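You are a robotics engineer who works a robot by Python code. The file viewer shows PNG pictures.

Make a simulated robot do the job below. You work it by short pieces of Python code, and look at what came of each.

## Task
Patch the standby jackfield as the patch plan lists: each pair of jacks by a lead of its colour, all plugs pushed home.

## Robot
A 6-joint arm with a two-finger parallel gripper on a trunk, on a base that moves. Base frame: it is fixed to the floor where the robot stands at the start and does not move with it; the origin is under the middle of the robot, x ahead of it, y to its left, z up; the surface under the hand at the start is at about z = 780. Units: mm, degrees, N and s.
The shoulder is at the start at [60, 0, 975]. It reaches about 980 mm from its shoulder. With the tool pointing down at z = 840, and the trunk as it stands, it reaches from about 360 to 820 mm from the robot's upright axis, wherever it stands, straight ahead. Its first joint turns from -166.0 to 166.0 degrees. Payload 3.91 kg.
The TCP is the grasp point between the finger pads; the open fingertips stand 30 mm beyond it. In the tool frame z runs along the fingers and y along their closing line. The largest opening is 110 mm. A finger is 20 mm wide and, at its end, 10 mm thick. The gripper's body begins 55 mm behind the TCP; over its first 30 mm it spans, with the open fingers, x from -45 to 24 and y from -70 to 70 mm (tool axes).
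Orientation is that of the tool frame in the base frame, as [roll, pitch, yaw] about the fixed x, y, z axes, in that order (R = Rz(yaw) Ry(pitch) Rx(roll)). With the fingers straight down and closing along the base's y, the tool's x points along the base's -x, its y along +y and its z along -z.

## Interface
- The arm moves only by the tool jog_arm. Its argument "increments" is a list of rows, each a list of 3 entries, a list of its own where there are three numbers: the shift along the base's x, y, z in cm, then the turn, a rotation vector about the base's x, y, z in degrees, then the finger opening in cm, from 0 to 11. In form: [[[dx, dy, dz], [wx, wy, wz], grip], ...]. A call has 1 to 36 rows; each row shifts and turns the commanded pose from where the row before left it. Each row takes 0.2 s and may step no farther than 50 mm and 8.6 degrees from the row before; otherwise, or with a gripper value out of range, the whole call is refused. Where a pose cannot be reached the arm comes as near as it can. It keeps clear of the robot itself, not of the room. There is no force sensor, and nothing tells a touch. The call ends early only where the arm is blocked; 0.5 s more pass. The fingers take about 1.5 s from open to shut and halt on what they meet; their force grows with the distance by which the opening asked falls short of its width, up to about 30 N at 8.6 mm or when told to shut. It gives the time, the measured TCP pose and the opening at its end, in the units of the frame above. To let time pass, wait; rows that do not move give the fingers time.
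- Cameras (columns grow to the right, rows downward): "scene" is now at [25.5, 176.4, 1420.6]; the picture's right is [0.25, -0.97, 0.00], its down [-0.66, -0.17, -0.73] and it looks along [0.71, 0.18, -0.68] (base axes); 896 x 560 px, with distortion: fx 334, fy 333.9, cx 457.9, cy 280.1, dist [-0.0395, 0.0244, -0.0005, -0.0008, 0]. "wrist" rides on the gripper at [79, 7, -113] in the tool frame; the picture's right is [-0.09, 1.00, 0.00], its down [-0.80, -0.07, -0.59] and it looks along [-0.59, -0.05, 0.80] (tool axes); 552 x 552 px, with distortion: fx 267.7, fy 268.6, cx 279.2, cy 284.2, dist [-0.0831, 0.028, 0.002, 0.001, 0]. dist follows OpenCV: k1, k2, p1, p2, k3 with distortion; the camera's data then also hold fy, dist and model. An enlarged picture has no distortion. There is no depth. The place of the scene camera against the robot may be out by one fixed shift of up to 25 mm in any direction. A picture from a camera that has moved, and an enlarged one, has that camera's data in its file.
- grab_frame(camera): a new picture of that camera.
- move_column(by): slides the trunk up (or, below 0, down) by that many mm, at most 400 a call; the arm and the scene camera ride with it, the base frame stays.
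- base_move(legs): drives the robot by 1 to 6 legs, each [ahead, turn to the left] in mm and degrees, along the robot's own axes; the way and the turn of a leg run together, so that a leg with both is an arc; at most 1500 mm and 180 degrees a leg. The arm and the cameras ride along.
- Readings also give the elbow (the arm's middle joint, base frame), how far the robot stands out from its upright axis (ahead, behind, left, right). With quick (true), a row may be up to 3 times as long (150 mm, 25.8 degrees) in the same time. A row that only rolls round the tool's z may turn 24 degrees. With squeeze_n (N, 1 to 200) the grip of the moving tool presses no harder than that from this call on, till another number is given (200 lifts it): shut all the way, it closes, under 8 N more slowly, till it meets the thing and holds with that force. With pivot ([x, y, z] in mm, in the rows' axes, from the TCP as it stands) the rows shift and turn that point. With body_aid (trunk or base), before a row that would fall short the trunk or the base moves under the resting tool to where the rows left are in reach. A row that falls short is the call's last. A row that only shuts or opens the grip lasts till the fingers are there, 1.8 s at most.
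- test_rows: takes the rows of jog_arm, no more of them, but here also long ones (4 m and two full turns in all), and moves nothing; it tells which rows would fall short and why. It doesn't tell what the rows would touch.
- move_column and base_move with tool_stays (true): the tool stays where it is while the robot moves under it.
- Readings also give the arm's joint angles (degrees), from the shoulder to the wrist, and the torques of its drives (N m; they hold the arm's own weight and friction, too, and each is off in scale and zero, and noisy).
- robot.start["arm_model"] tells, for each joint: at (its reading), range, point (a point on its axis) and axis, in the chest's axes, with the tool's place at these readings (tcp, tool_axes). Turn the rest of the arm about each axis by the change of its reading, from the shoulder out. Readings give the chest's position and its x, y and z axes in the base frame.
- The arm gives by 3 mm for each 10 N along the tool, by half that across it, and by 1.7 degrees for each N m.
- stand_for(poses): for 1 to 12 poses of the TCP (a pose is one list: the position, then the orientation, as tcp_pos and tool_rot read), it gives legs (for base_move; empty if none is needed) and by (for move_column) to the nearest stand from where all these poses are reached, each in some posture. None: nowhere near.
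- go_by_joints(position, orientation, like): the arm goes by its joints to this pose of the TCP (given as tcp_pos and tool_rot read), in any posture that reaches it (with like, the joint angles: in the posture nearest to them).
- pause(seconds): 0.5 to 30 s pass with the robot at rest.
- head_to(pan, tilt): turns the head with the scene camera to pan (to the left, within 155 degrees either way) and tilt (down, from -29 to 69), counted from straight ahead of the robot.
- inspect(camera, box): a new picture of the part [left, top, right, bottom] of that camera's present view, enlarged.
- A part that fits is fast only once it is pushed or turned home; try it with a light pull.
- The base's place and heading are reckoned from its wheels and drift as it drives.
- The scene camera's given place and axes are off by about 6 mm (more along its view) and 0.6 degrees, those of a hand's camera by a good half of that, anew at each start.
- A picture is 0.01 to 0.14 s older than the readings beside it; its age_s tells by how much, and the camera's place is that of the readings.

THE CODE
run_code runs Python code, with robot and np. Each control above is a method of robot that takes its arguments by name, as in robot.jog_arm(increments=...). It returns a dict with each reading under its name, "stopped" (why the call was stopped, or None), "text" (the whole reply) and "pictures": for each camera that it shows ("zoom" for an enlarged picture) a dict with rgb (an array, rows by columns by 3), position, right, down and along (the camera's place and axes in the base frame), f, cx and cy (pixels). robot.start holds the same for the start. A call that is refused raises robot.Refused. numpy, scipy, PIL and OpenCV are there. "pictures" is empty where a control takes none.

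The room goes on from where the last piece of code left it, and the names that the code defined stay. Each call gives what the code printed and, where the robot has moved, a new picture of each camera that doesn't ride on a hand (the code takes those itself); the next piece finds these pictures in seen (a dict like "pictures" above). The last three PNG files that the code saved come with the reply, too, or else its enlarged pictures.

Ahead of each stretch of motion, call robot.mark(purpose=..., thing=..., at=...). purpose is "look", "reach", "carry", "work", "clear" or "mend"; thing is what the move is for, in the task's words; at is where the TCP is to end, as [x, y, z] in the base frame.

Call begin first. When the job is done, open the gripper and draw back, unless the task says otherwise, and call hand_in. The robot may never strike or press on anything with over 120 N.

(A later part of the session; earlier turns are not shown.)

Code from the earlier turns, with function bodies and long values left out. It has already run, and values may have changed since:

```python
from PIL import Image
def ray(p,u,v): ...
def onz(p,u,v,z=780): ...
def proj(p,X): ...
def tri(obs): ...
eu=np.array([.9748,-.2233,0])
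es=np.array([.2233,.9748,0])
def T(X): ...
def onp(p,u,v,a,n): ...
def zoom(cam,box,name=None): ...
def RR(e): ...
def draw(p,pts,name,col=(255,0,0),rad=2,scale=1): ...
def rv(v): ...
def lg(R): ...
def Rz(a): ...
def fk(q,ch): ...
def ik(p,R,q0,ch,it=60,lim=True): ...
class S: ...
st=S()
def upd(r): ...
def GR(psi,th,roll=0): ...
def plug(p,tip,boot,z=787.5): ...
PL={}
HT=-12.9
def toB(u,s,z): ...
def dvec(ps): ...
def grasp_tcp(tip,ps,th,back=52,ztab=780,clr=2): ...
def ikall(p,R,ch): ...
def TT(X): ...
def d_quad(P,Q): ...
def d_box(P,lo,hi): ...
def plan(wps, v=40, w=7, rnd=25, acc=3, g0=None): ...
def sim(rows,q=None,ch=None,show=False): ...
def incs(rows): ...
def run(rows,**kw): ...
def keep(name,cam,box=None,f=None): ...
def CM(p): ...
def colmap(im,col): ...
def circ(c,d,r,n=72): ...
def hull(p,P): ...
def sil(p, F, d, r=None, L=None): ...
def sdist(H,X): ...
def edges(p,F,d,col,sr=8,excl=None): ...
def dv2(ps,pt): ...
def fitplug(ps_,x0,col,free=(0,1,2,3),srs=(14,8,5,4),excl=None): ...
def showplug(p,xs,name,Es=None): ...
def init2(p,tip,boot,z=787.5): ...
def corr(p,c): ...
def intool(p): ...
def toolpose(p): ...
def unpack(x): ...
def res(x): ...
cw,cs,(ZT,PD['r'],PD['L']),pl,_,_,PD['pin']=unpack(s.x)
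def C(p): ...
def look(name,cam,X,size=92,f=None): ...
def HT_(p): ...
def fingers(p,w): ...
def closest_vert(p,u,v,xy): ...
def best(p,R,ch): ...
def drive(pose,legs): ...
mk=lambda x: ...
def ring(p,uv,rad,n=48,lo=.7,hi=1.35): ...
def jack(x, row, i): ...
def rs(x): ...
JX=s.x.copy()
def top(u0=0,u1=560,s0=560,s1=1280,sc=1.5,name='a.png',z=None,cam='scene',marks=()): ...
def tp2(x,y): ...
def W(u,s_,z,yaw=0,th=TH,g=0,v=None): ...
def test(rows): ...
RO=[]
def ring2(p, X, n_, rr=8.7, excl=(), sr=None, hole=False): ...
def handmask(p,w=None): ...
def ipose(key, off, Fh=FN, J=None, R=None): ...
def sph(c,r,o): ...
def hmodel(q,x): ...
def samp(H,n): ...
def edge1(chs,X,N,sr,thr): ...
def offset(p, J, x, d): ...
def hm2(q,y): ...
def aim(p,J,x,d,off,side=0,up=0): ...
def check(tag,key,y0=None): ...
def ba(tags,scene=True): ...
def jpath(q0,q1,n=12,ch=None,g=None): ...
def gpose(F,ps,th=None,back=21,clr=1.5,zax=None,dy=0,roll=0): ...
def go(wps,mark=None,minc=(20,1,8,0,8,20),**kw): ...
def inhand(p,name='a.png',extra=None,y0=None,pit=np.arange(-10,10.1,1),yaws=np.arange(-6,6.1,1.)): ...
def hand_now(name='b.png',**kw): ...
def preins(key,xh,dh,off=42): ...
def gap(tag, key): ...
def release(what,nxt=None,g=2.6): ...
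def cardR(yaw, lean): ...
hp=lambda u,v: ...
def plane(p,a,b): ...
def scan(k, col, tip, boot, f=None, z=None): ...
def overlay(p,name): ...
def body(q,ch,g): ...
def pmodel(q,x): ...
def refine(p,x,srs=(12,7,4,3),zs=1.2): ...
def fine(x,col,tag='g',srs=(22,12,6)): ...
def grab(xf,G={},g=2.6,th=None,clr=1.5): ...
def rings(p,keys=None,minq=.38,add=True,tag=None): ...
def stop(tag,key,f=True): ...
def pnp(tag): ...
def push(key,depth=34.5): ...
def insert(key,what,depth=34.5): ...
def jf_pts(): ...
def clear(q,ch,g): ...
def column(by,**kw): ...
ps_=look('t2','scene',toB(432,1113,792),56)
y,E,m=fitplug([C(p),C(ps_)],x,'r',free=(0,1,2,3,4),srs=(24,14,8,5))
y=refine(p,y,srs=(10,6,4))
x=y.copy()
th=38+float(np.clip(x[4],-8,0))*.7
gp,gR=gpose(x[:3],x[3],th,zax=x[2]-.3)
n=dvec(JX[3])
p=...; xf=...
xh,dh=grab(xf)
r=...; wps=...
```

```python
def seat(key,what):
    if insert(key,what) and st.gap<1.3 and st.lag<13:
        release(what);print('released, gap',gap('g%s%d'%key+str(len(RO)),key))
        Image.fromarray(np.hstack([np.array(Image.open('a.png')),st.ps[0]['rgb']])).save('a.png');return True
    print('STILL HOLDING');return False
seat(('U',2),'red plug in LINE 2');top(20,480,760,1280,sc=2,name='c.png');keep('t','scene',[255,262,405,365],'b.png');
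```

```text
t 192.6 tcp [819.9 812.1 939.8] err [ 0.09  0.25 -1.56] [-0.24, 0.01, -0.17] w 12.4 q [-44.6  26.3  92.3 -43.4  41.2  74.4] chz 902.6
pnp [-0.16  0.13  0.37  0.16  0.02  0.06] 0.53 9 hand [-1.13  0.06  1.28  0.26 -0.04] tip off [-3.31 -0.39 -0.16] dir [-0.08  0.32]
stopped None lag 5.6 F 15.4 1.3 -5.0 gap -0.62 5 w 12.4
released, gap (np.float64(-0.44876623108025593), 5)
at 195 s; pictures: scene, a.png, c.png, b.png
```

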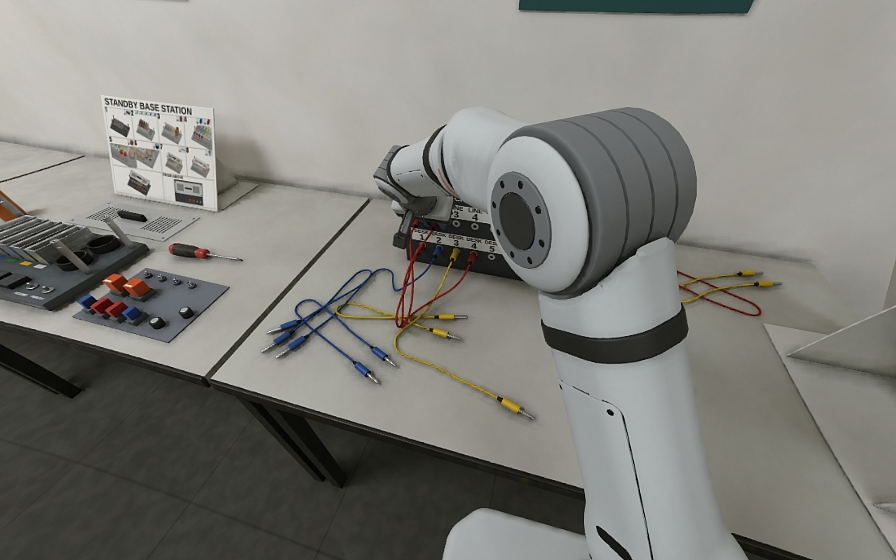

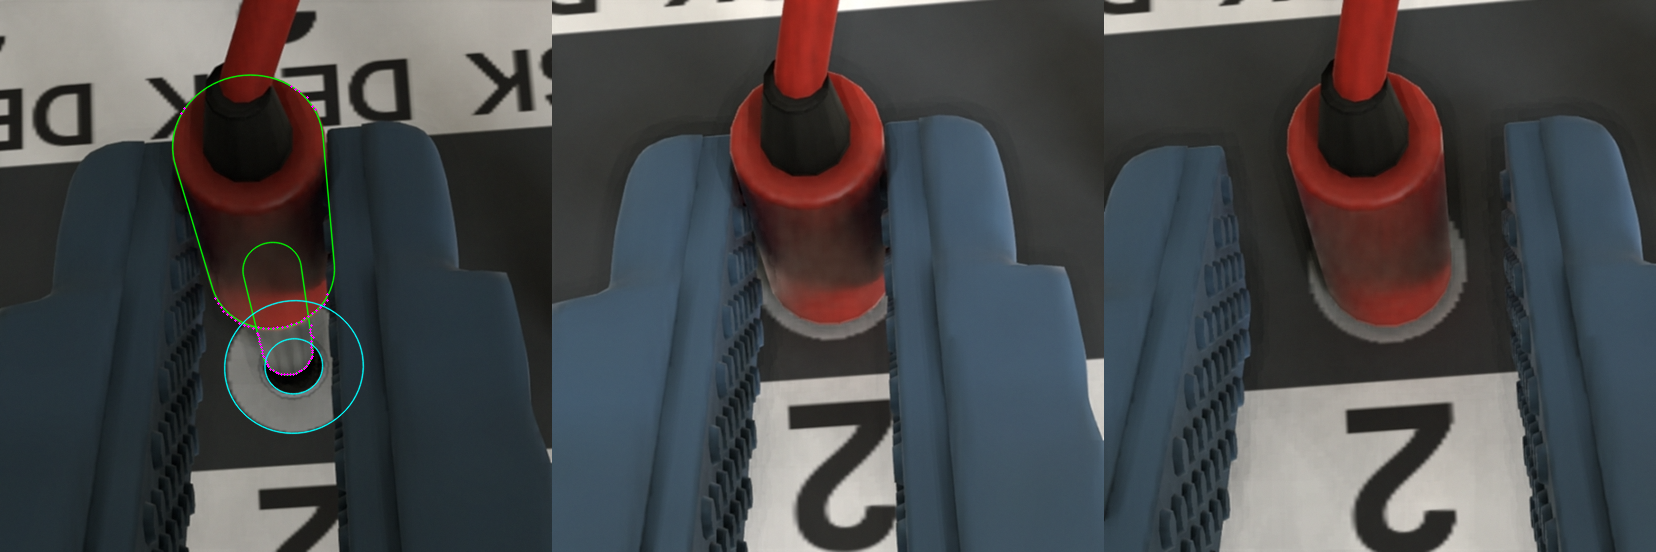

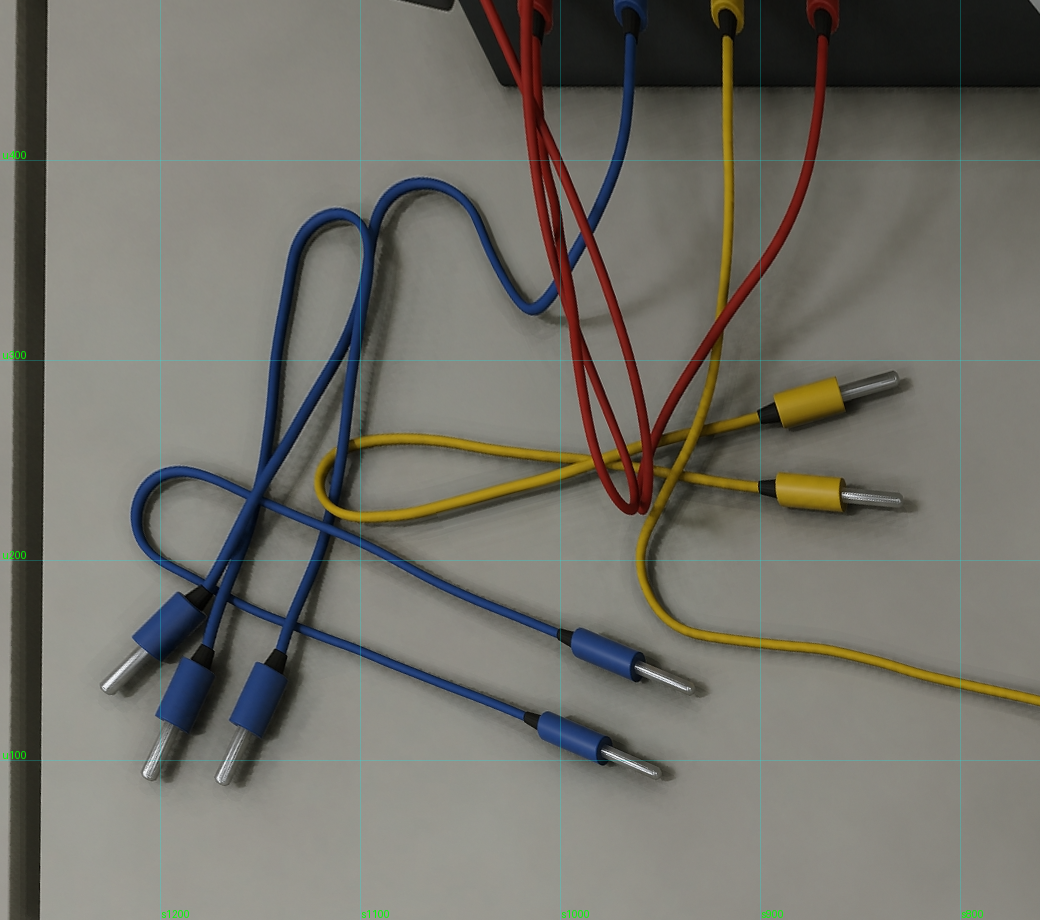

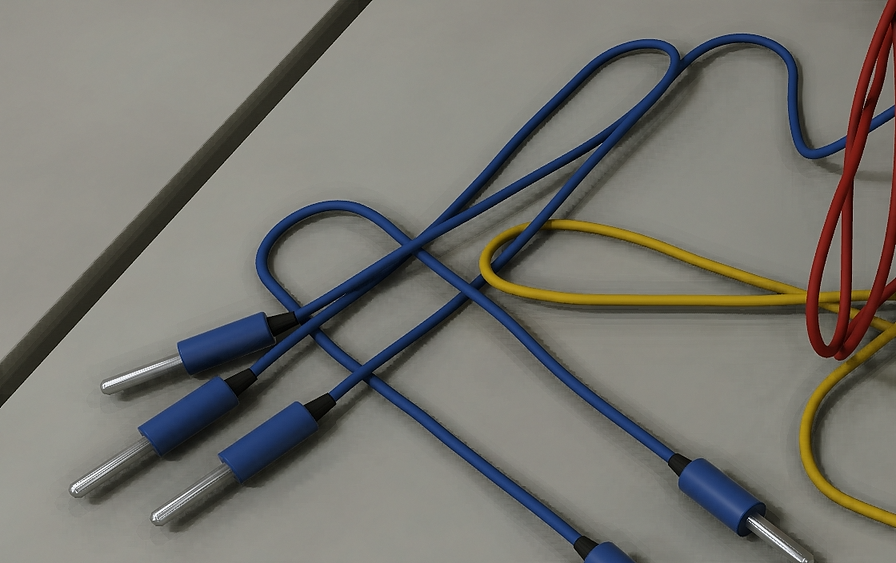

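```python
x=scan('b4','b',(135,934),(163,1001));G=dict(dy=1.5,roll=-2.5)
gp,gR=gpose(x[:3],x[3],**G);print(best(gp,gR,st.ch));n=dvec(JX[3])
wps=[(st.cp+[0,0,24]-n*10,st.cR,2.6,18),W(340,955,1010,-10,36,2.7,30),W(215,985,1000,-62,34,2.8),(gp+[0,0,95]-eu*8,GR(x[3]+10,37,-2),2.8),(gp+[0,0,30],gR,2.8,22)]
r=go(wps,('reach','front blue lead, first plug',gp),v=38,w=7.5,rnd=14)
if r: xf=fine(x,'b');keep('wf','wrist',None,'b.png')
```

```text
b4 [144.5 959.9 788.5] -112.6 m 0.15 106
[-56.7   49.09  72.46  -4.77  96.25 169.35]
rows 21 ikerr 0.0 maxdq 7.6 min|j6| 41.3 clear [367.   8.  42.  33.  83. 278.] at [ 1  0  0 20 20  0] endq [-57.  47.  71.  -5.  99. 169.]
every row is in reach ... 
t 199.9 tcp [622.2 906.  843.3] err [-0.13 -0.49 -0.44] [0.19, 0.0, -0.1] w 27.6 q [-56.5  46.8  71.8  -4.7  99.1 169.1] chz 902.9
plug [143.23 961.07 788.67] -112.8 pitch -0.3 shift [-0.96  1.45  0.18 -0.16 -0.25] track [-1.46  0.14  0.82]
at 200 s; pictures: scene, a.png, b.png
```

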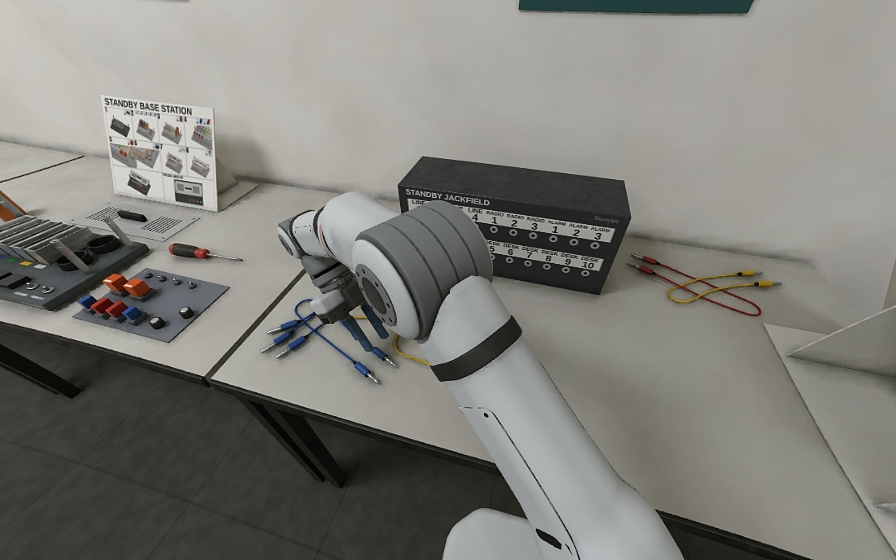

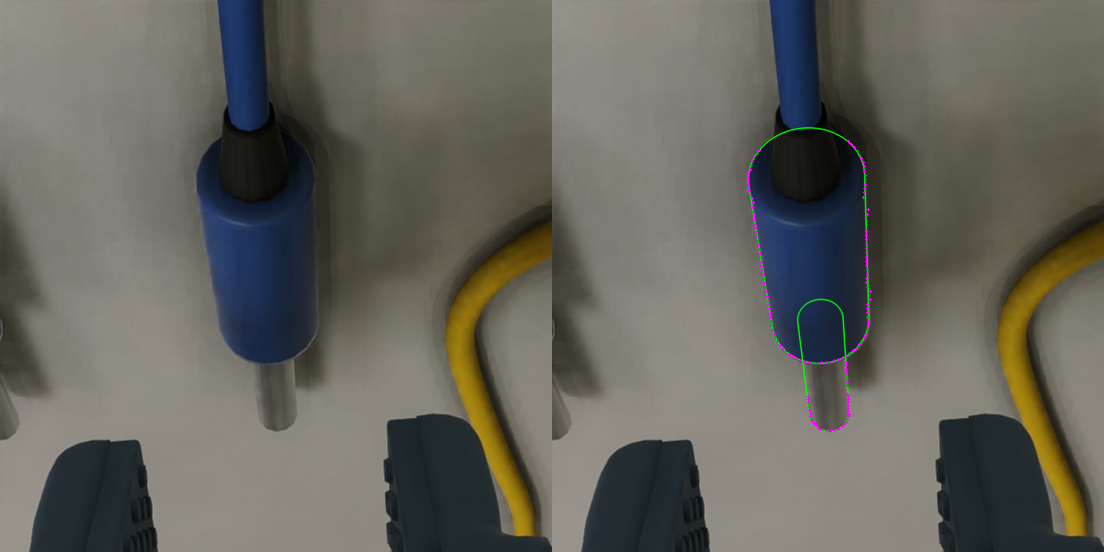

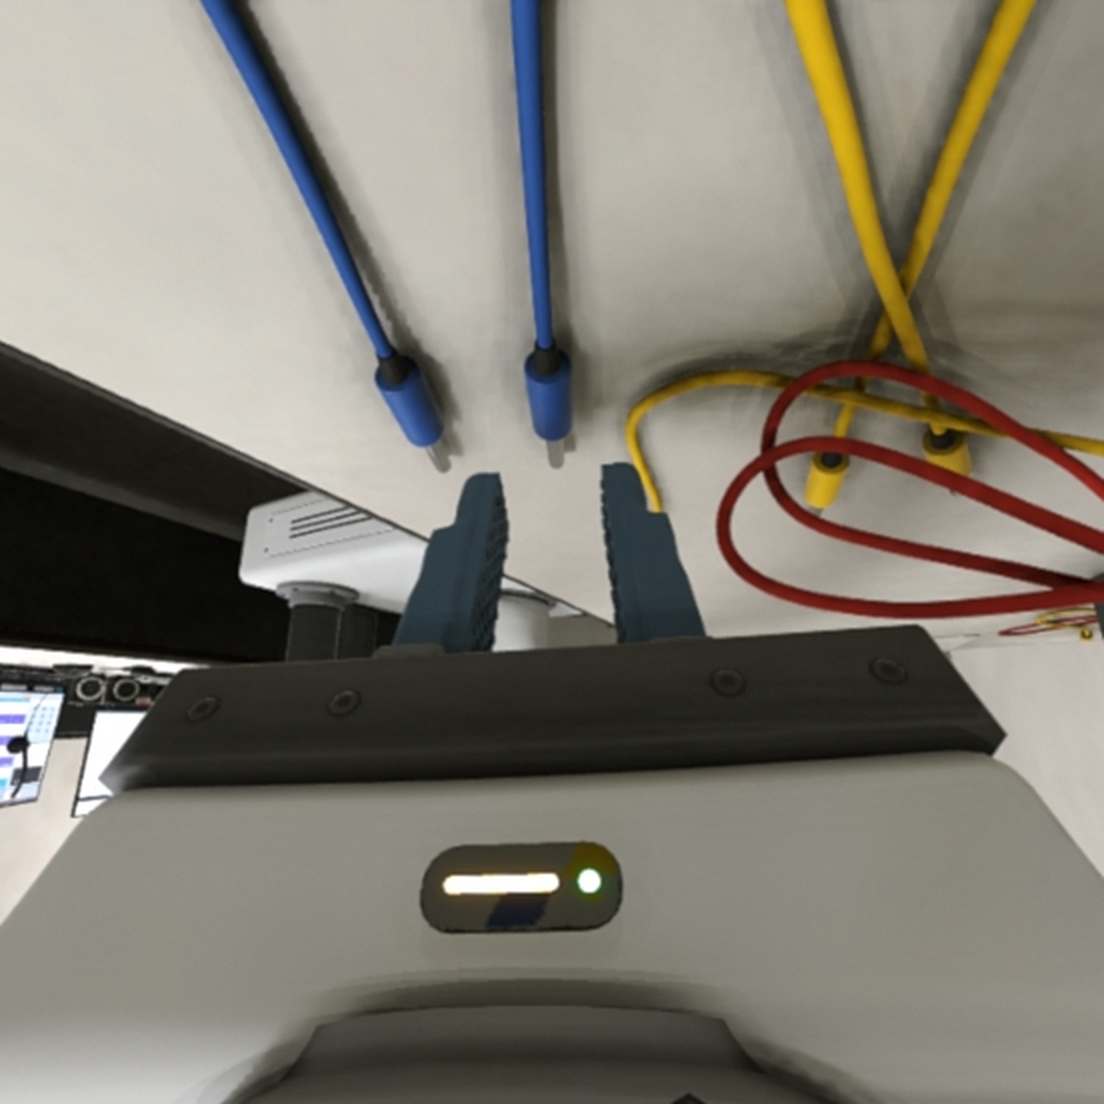

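```python
xh,dh=grab(xf,G)
if 11.5<st.w<13.3:
    wps=[(st.cp+[0,0,60],st.cR,0,22),W(165,1030,980,-80,34),W(200,1110,1100,-25,42),W(225,1160,1200,20,58,0,24)]
    r=go(wps,('carry','blue lead to DESK 5',ipose(('L',5),-29.5)[0]),v=32,w=7,rnd=16)
    if r: top(20,480,760,1280,sc=2,name='c.png');keep('t','scene',[230,150,450,400],'a.png');
```

```text
t 201.6 tcp [623.1 908.2 813.4] err [0.21 0.45 0.6 ] [0.06, -0.01, -0.28] w 12.5 q [-56.5  49.2  72.3  -4.5  96.2 169.5] chz 902.9
hand [-0.72  0.07 -0.22  0.39 -0.97]
rows 27 ikerr 0.0 maxdq 6.6 min|j6| 60.8 clear [384. 229. 183.  11.  61. 441.] at [26 13  0  0  0  0] endq [-69.  30.  55. -48.  61.  61.]
every row is in reach ... 
t 207.6 tcp [ 726.2 1058.5 1199. ] err [-0.16 -0.03 -1.  ] [0.01, -0.1, -0.3] w 12.5 q [-68.7  29.4  54.8 -48.1  61.   60.9] chz 902.9
at 208 s; pictures: scene, b.png, c.png, a.png
```

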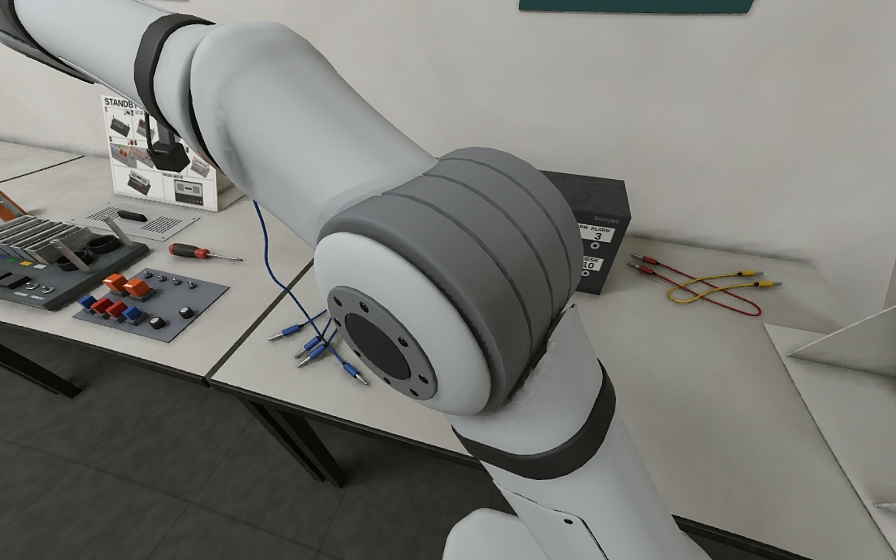

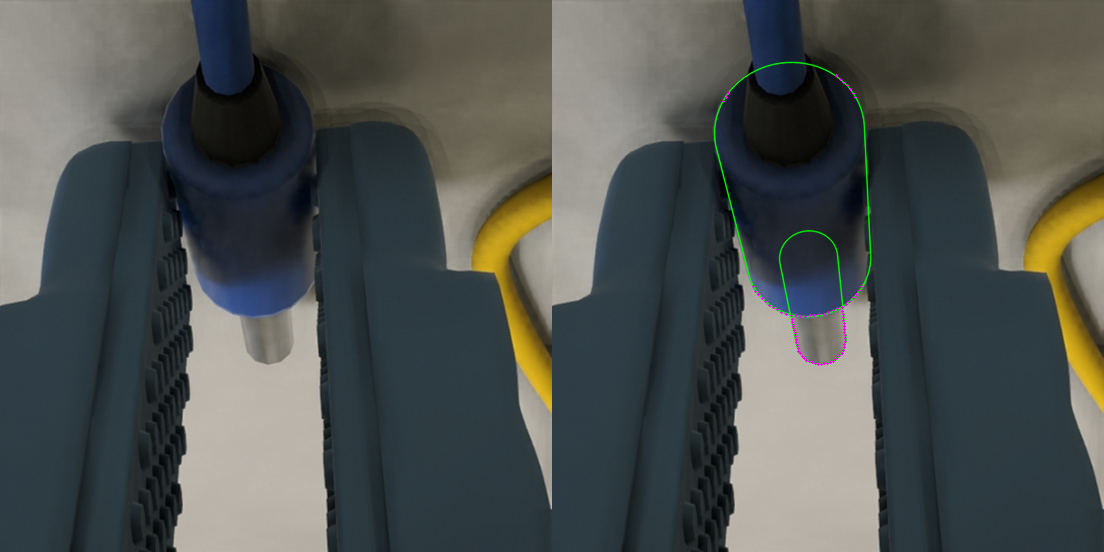

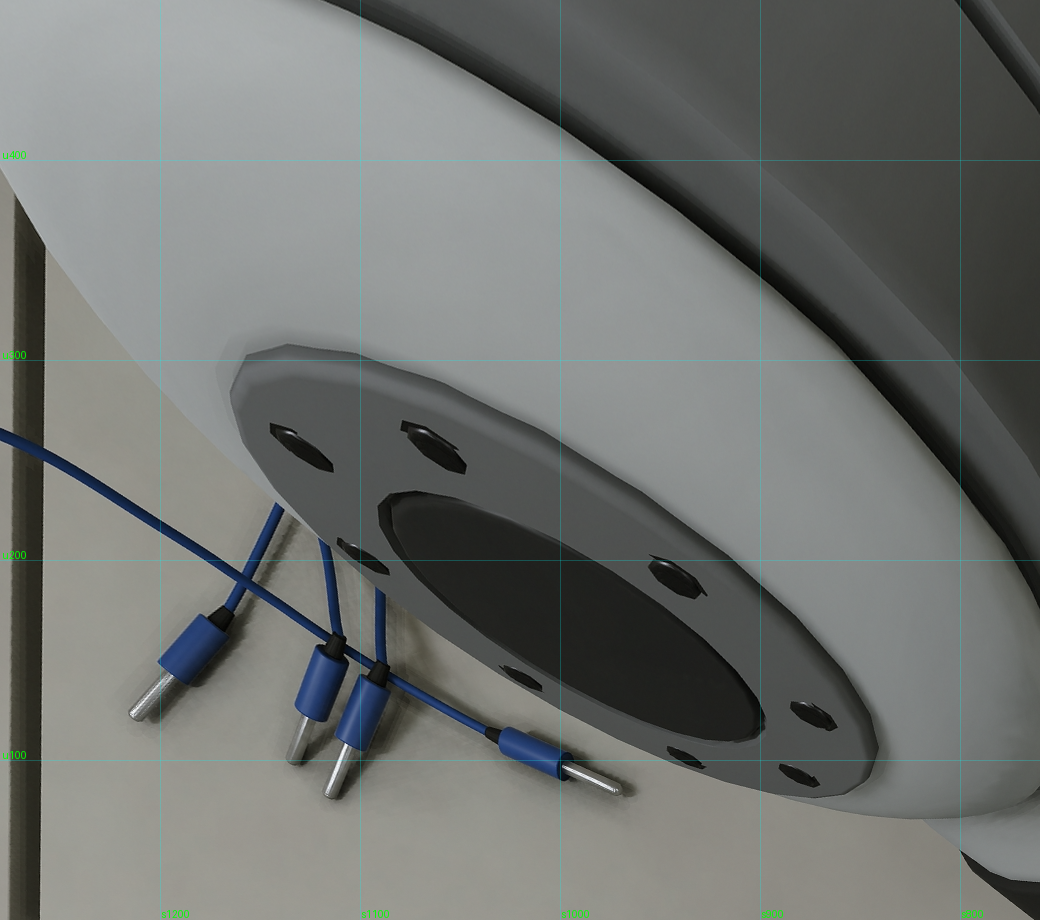

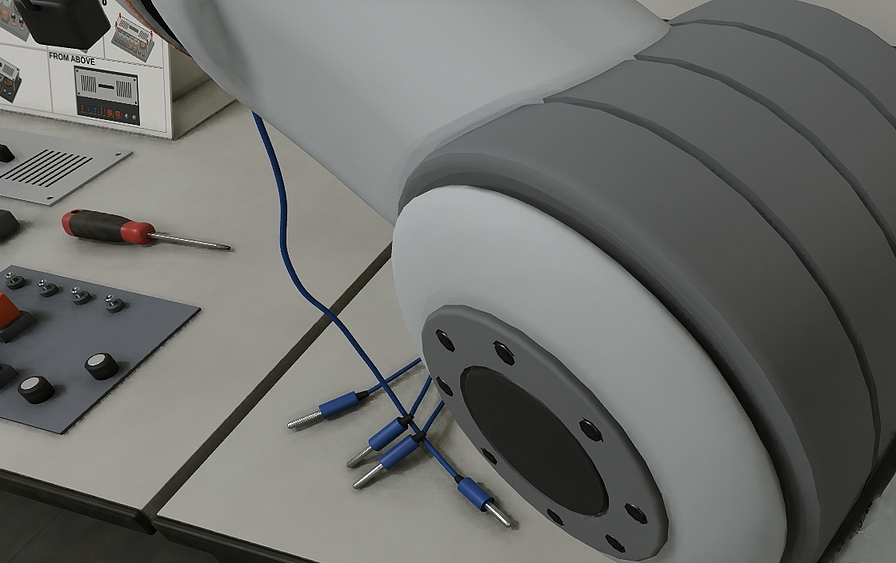

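```python
r=go([W(245,1170,1290,34,70,0,18),W(248,1158,1385,42,80,0,16)],None,v=22,w=6,rnd=12)
if r: top(20,480,760,1280,sc=2,name='c.png');keep('t','scene',[200,150,450,420],'a.png');
```

```text
rows 13 ikerr 0.0 maxdq 3.0 min|j6| 38.3 clear [377. 292. 329. 402. 157. 427.] at [12  0  0  0  0 12] endq [-62.  26.  42. -36.  38.  33.]
every row is in reach ... 
t 210.8 tcp [ 745.4 1051.6 1384.8] err [-2.93  0.16 -0.2 ] [-0.06, -0.03, -0.49] w 12.5 q [-62.3  25.4  42.8 -36.5  38.4  34. ] chz 902.9
at 214 s; pictures: scene, c.png, a.png
```

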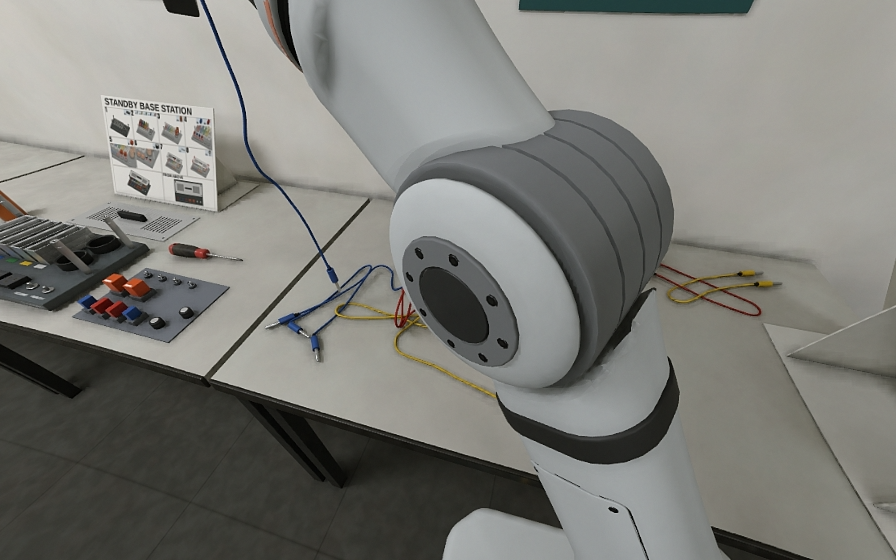

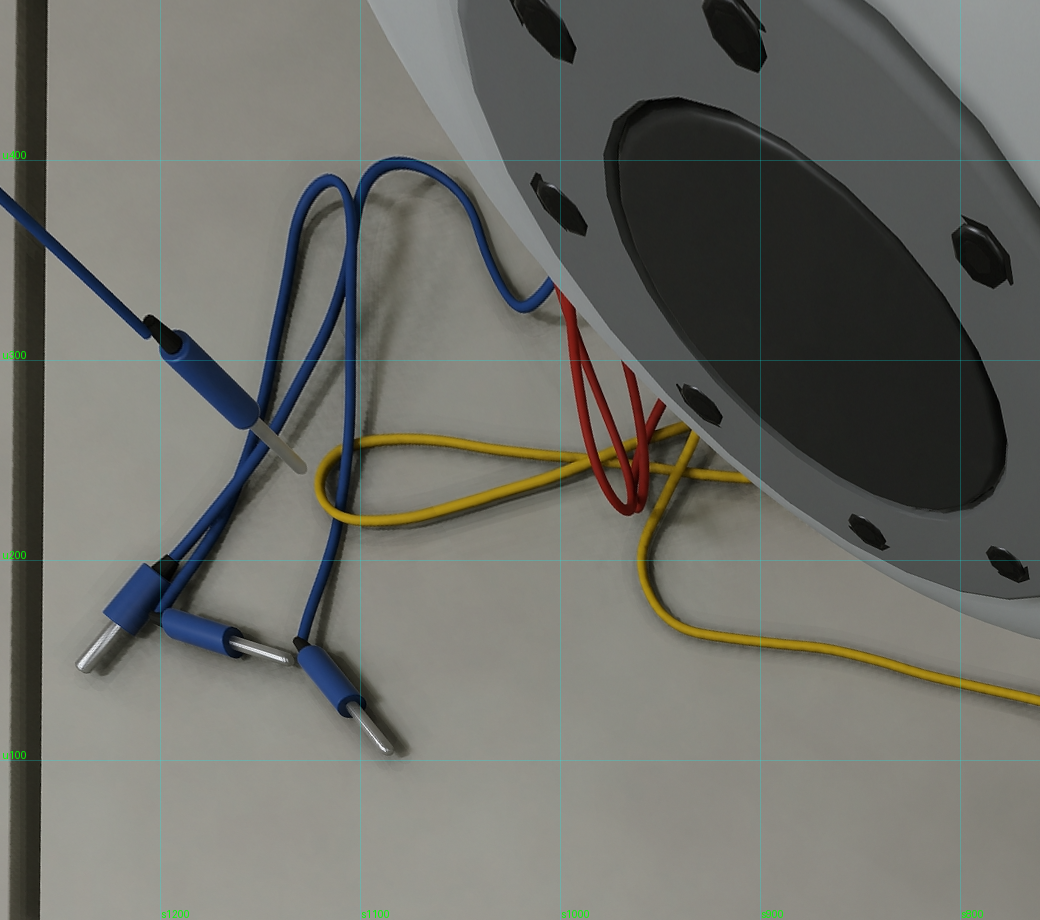

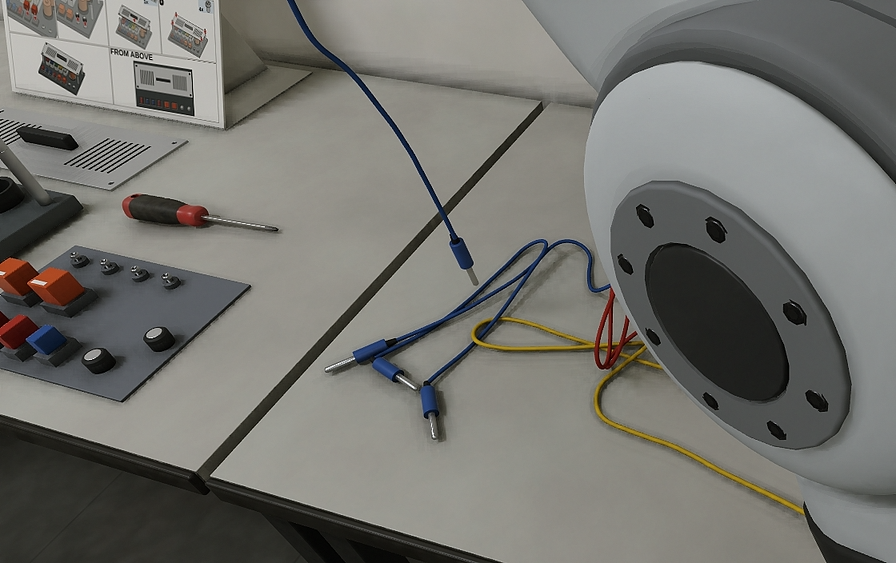

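```python
xh,dh=hand_now()
p_,R_=preins(('L',5),xh,dh)
wps=[W(190,1030,1410,30,62,0,26),W(195,800,1400,5,35,0,28),W(215,560,1365,-15,22,0,24),W(218,480,1325,-20,20,0,14),W(218,482,1295,-20,20,0,14),W(220,555,1222,-16,22,0,24),W(228,660,1115,-10,28,0,28),W(255,760,1015,-4,35,0,28),(toB(300,805,925),R_,0,28),(p_+[0,0,16]-dvec(HT)*10,R_,0,24),(p_,R_,0,20)]
r=go(wps,None,v=32,rnd=12,acc=4)
if r: check('a5',('L',5));top(20,480,380,1000,sc=1.7,name='c.png');keep('wf','wrist',None,'b.png')
```

```text
hand [-1.06  0.08 -0.16  0.53 -1.41]
rows 58 ikerr 0.0 maxdq 5.7 min|j6| 23.8 clear [340.  76. 101.  55. 104. 346.] at [46 57 57 57 57 57] endq [-36.  18. 120. -67.  24.  95.]
every row is in reach ... 
t 231.9 tcp [751.2 695.2 864.1] err [-1.44  0.17 -1.04] [0.15, 0.31, -0.24] w 12.5 q [-36.3  17.9 119.6 -66.1  23.9  94.5] chz 902.9
pnp [ 0.45 -0.49  0.32  0.12 -0.03  0.09] 0.14 6 hand [-1.1   0.14  0.03  0.29 -1.05] tip off [-44.     0.26  -0.72] dir [ 0.02 -0.01]
at 232 s; pictures: scene, a.png, c.png, b.png
```

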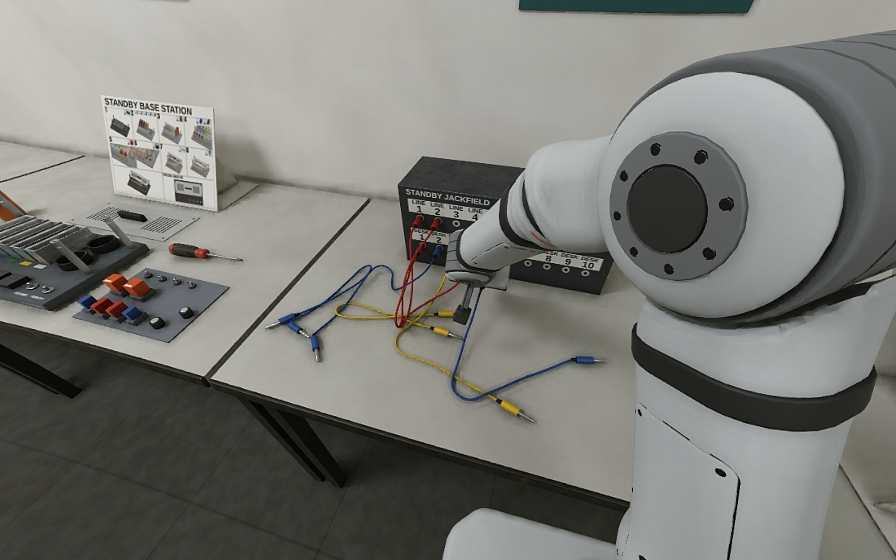

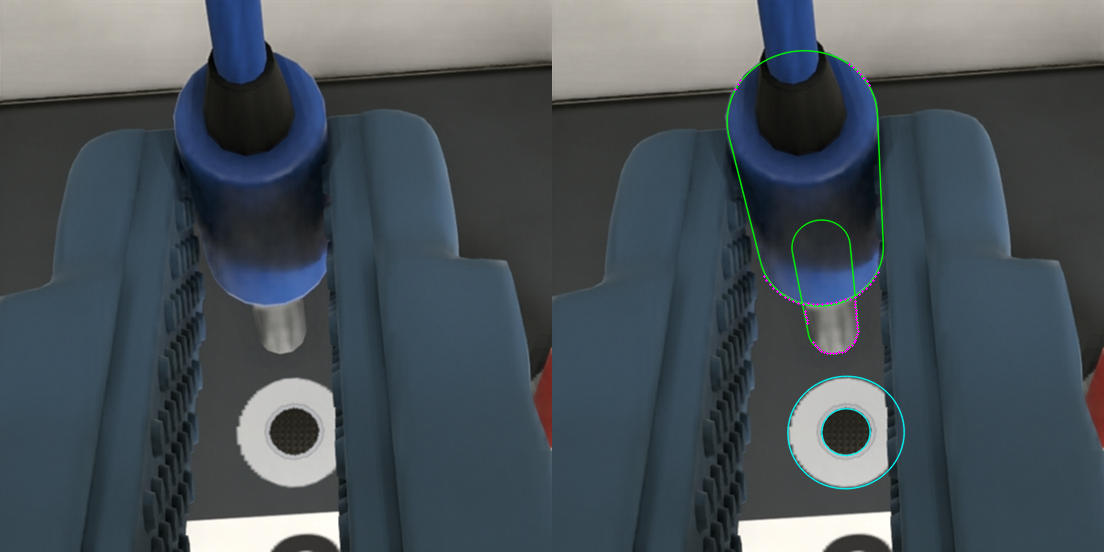

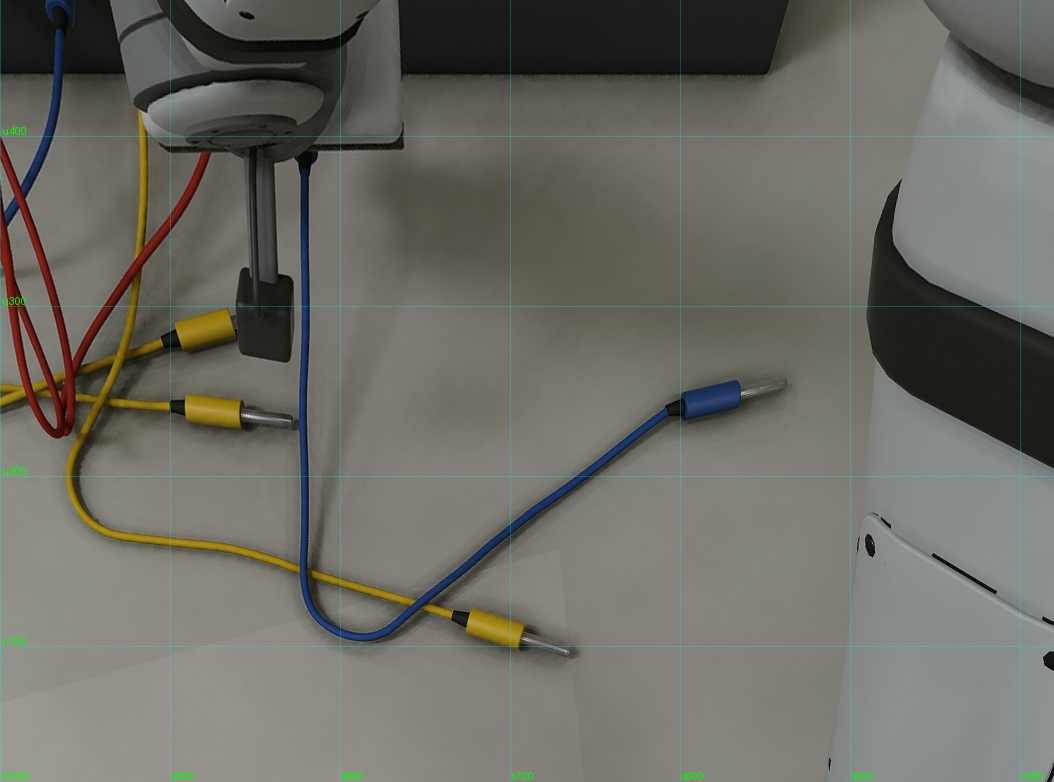

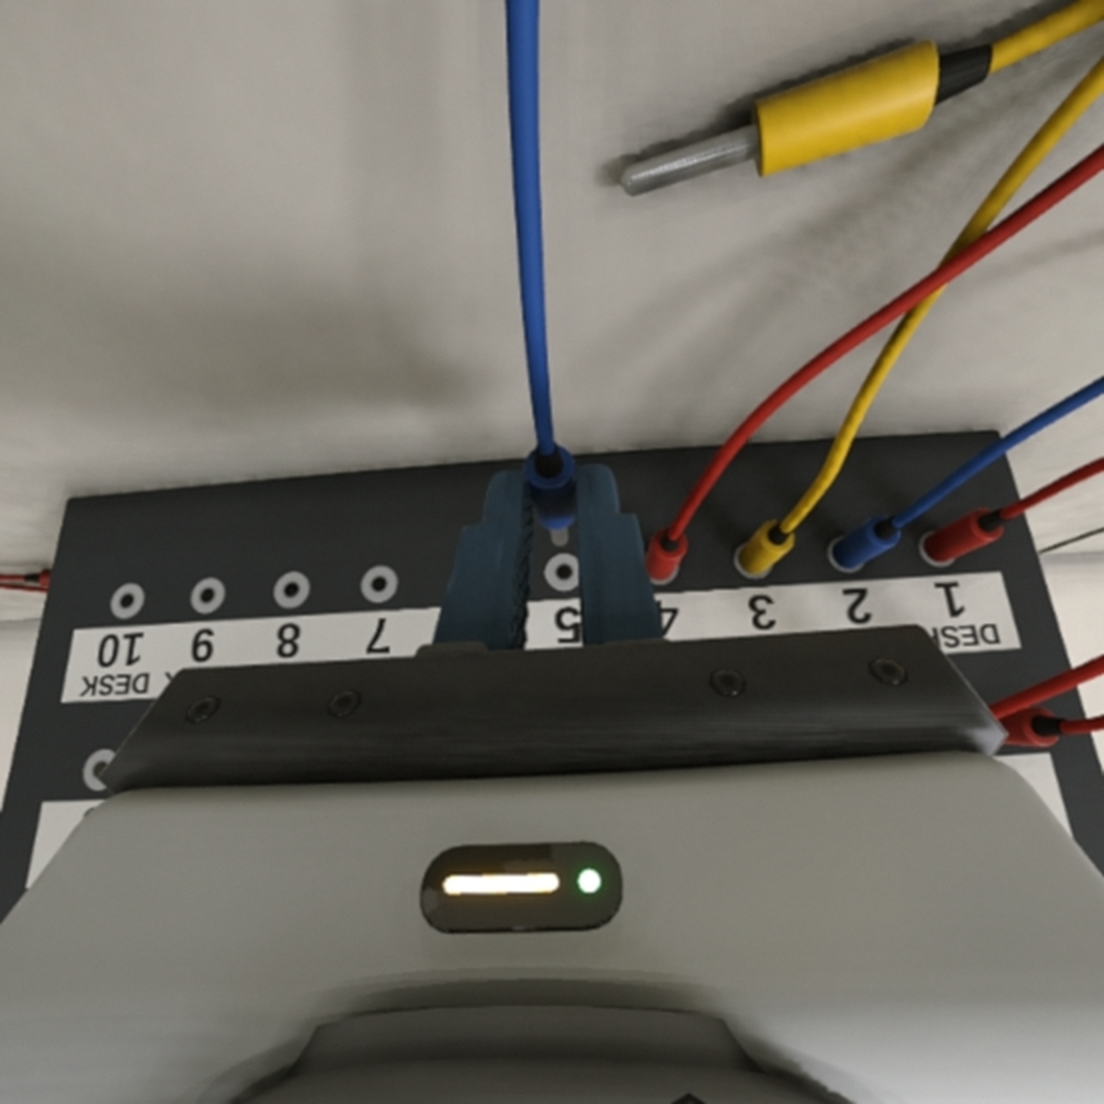

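```python
insert.__defaults__=(35.0,)
seat(('L',5),'blue plug in DESK 5');top(20,480,380,1000,sc=1.7,name='c.png');
```

```text
t 233.4 tcp [792.5 686.6 864.3] err [ 0.47  0.98 -1.56] [0.15, 0.32, -0.22] w 12.5 q [-33.2  21.5 113.6 -61.1  23.   86.7] chz 902.9
pnp [ 1.43 -0.66  0.47  0.14 -0.03  0.08] 0.07 5 hand [-1.05  0.11 -0.22  0.01 -0.93] tip off [-2.48  0.54  0.24] dir [0.09 0.13]
stopped None lag 7.5 F 26.6 -0.3 -14.1 gap 0.09 5 w 12.4
released, gap (np.float64(0.13572723842406853), 5)
at 236 s; pictures: scene, a.png, c.png
```

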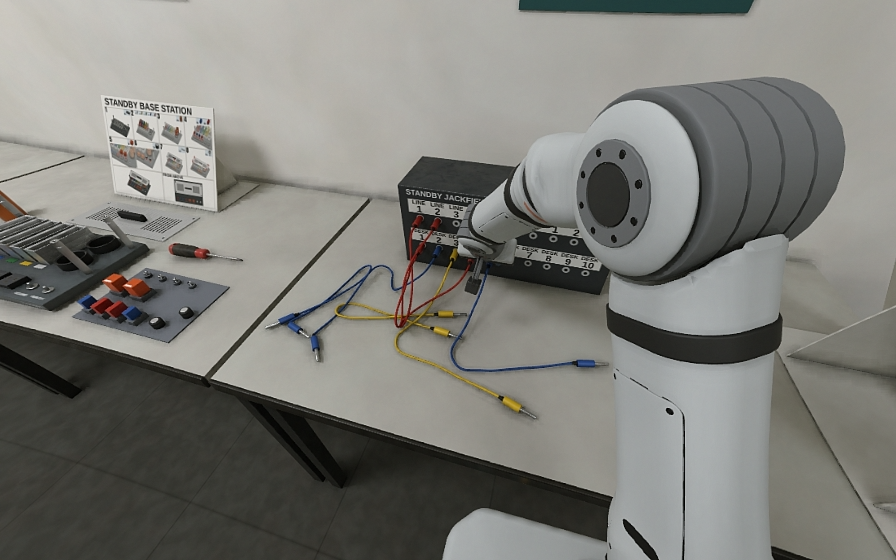

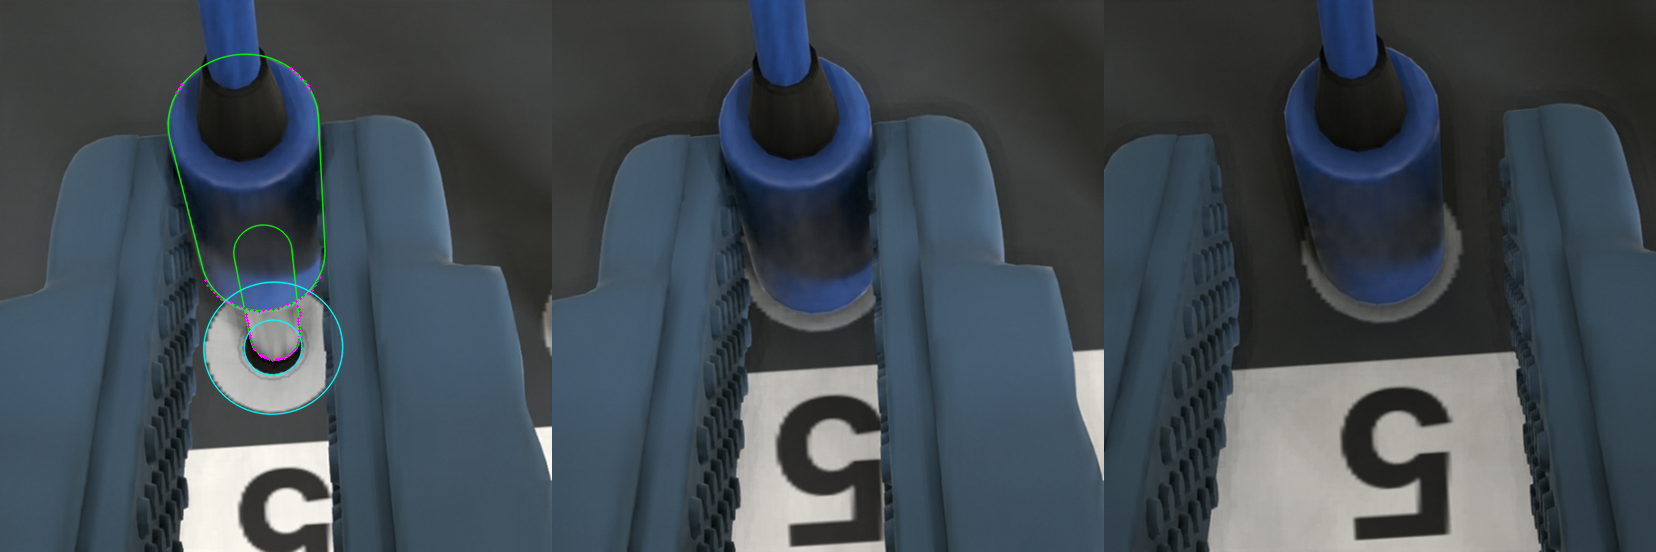

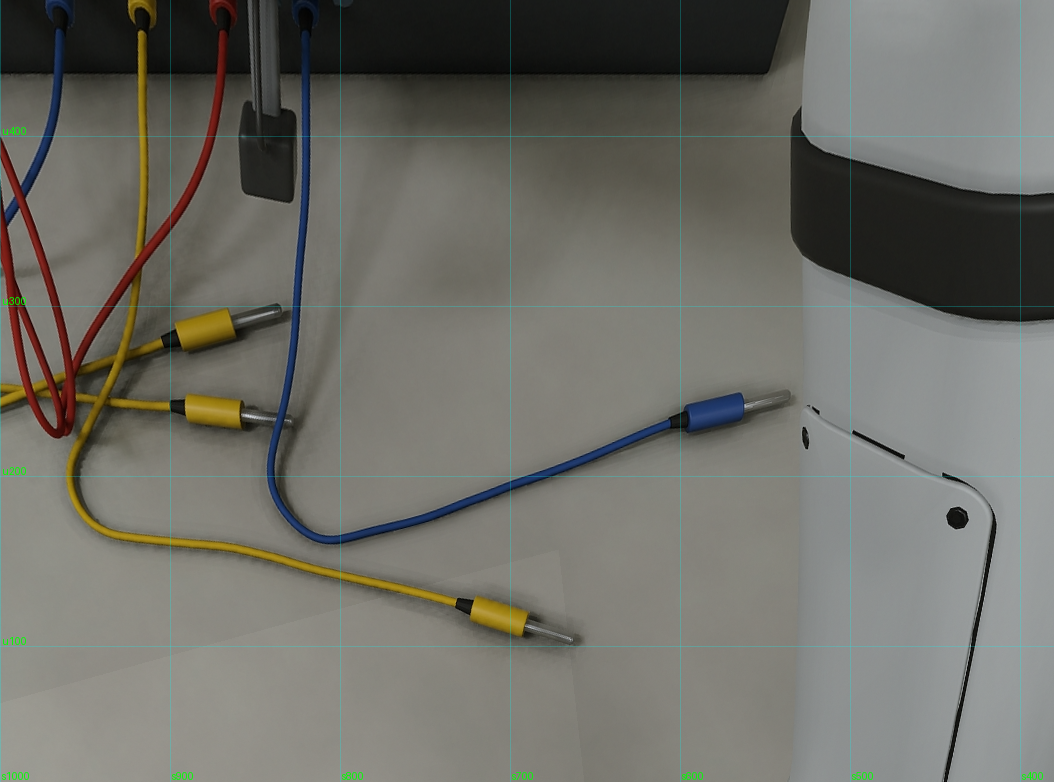

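```python
x=PL['y4'];gp,gR=gpose(x[:3],x[3]);n=dvec(JX[3])
wps=[(st.cp+[0,0,24]-n*10,st.cR,2.6,18),W(345,780,965,-5,36,2.7,30),W(350,560,1010,-35,32,2.8),W(470,350,985,-62,35,2.8),(gp+[0,0,95]+es*30-eu*10,gR,2.8),(gp+[0,0,30],gR,2.8,22)]
r=go(wps,('reach','far yellow lead, first plug',gp),v=42,w=7.5,rnd=16)
if r: xf=fine(x,'y');top(20,720,200,1280,sc=1.1,name='c.png')
```

```text
rows 26 ikerr 0.0 maxdq 7.7 min|j6| 22.7 clear [92.  9. 33. 33. 83. 79.] at [21  0  0 25 25 25] endq [ 22.  58.  51. -38.  52.  70.]
every row is in reach ... 
t 241.9 tcp [844.1  19.9 841. ] err [-0.81  1.07 -2.07] [0.29, 0.11, -0.04] w 27.5 q [ 21.7  57.7  50.8 -37.4  52.3  69.7] chz 903.0
plug [579.97 149.68 789.11] -71.7 pitch -1.0 shift [-1.16  7.02  0.61 -0.02 -0.97] track [-1.07 -0.94 -1.51]
at 242 s; pictures: scene, a.png, c.png
```

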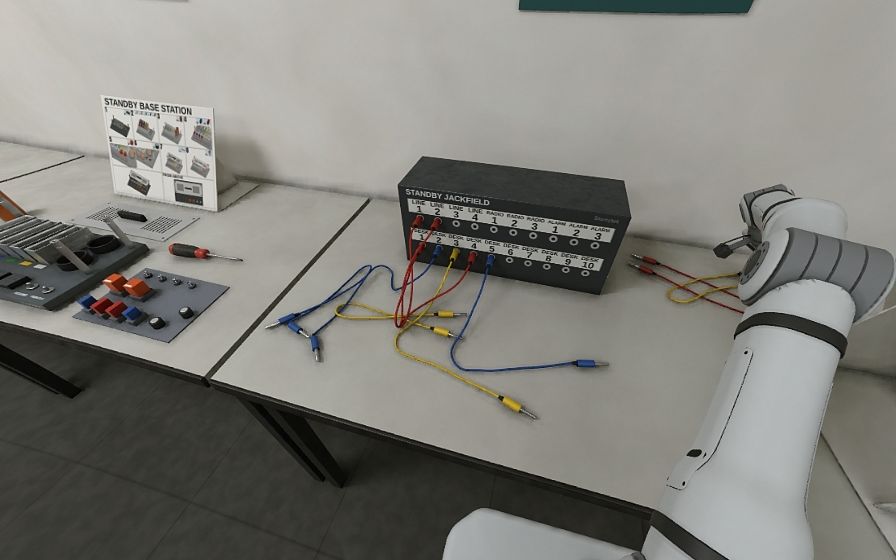

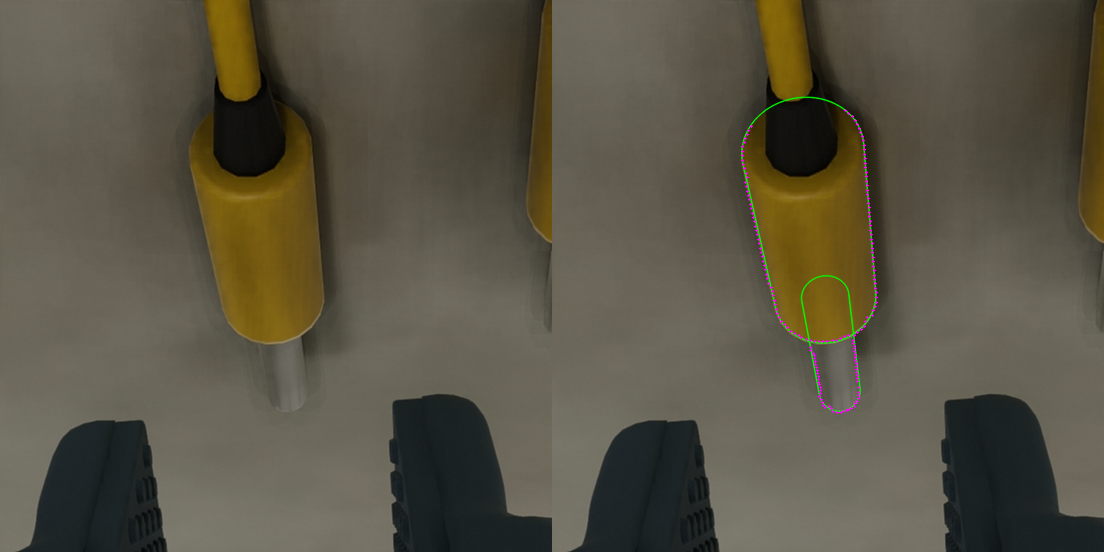

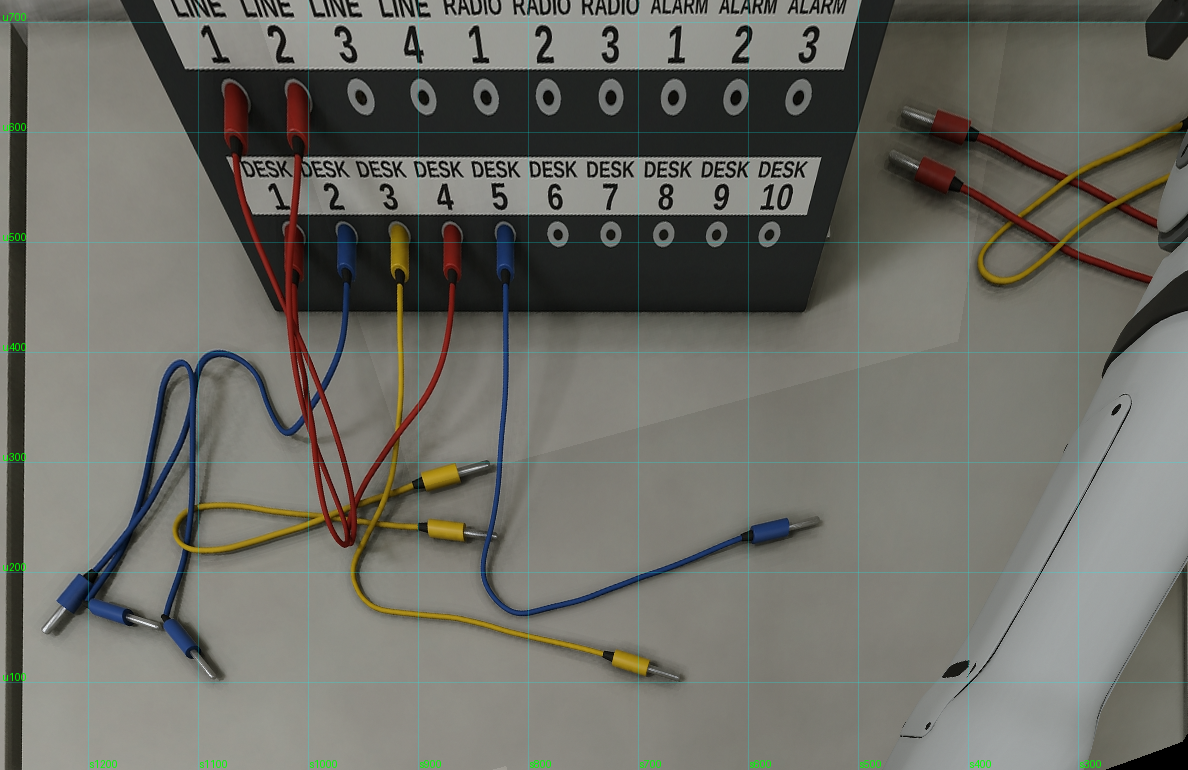

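```python
xh,dh=grab(xf)
if 11.5<st.w<13.3:
    wps=[(st.cp+[0,0,55],st.cR,0,22),W(530,255,975,-60,38),W(470,370,1120,-35,44),W(425,440,1240,-18,50,0,22),W(395,450,1385,-12,56,0,18)]
    r=go(wps,('carry','yellow lead to DESK 8',ipose(('L',8),-29.5)[0]),v=32,w=7,rnd=16)
    if r: keep('t','scene',[540,120,860,380],'a.png');keep('wf','wrist',None,'c.png')
```

```text
t 243.6 tcp [846.3  26.9 815.2] err [1.47 0.11 0.31] [0.28, 0.19, -0.08] w 12.7 q [ 21.1  58.4  53.8 -39.4  49.7  73.2] chz 903.0
hand [-0.27  0.18 -0.61  0.33  0.  ]
rows 30 ikerr 0.0 maxdq 4.8 min|j6| 43.3 clear [ 80. 199. 125.  14.  63.  81.] at [ 6 12  9  0  0  0] endq [10.  3. 60. -3. 61.  3.]
every row is in reach ... 
t 250.1 tcp [ 732.6  329.1 1383.1] err [-0.93  0.64 -1.9 ] [0.35, -0.05, -0.2] w 12.6 q [10.2  3.3 60.3 -3.  60.5  3.6] chz 903.0
at 251 s; pictures: scene, b.png, a.png, c.png
```

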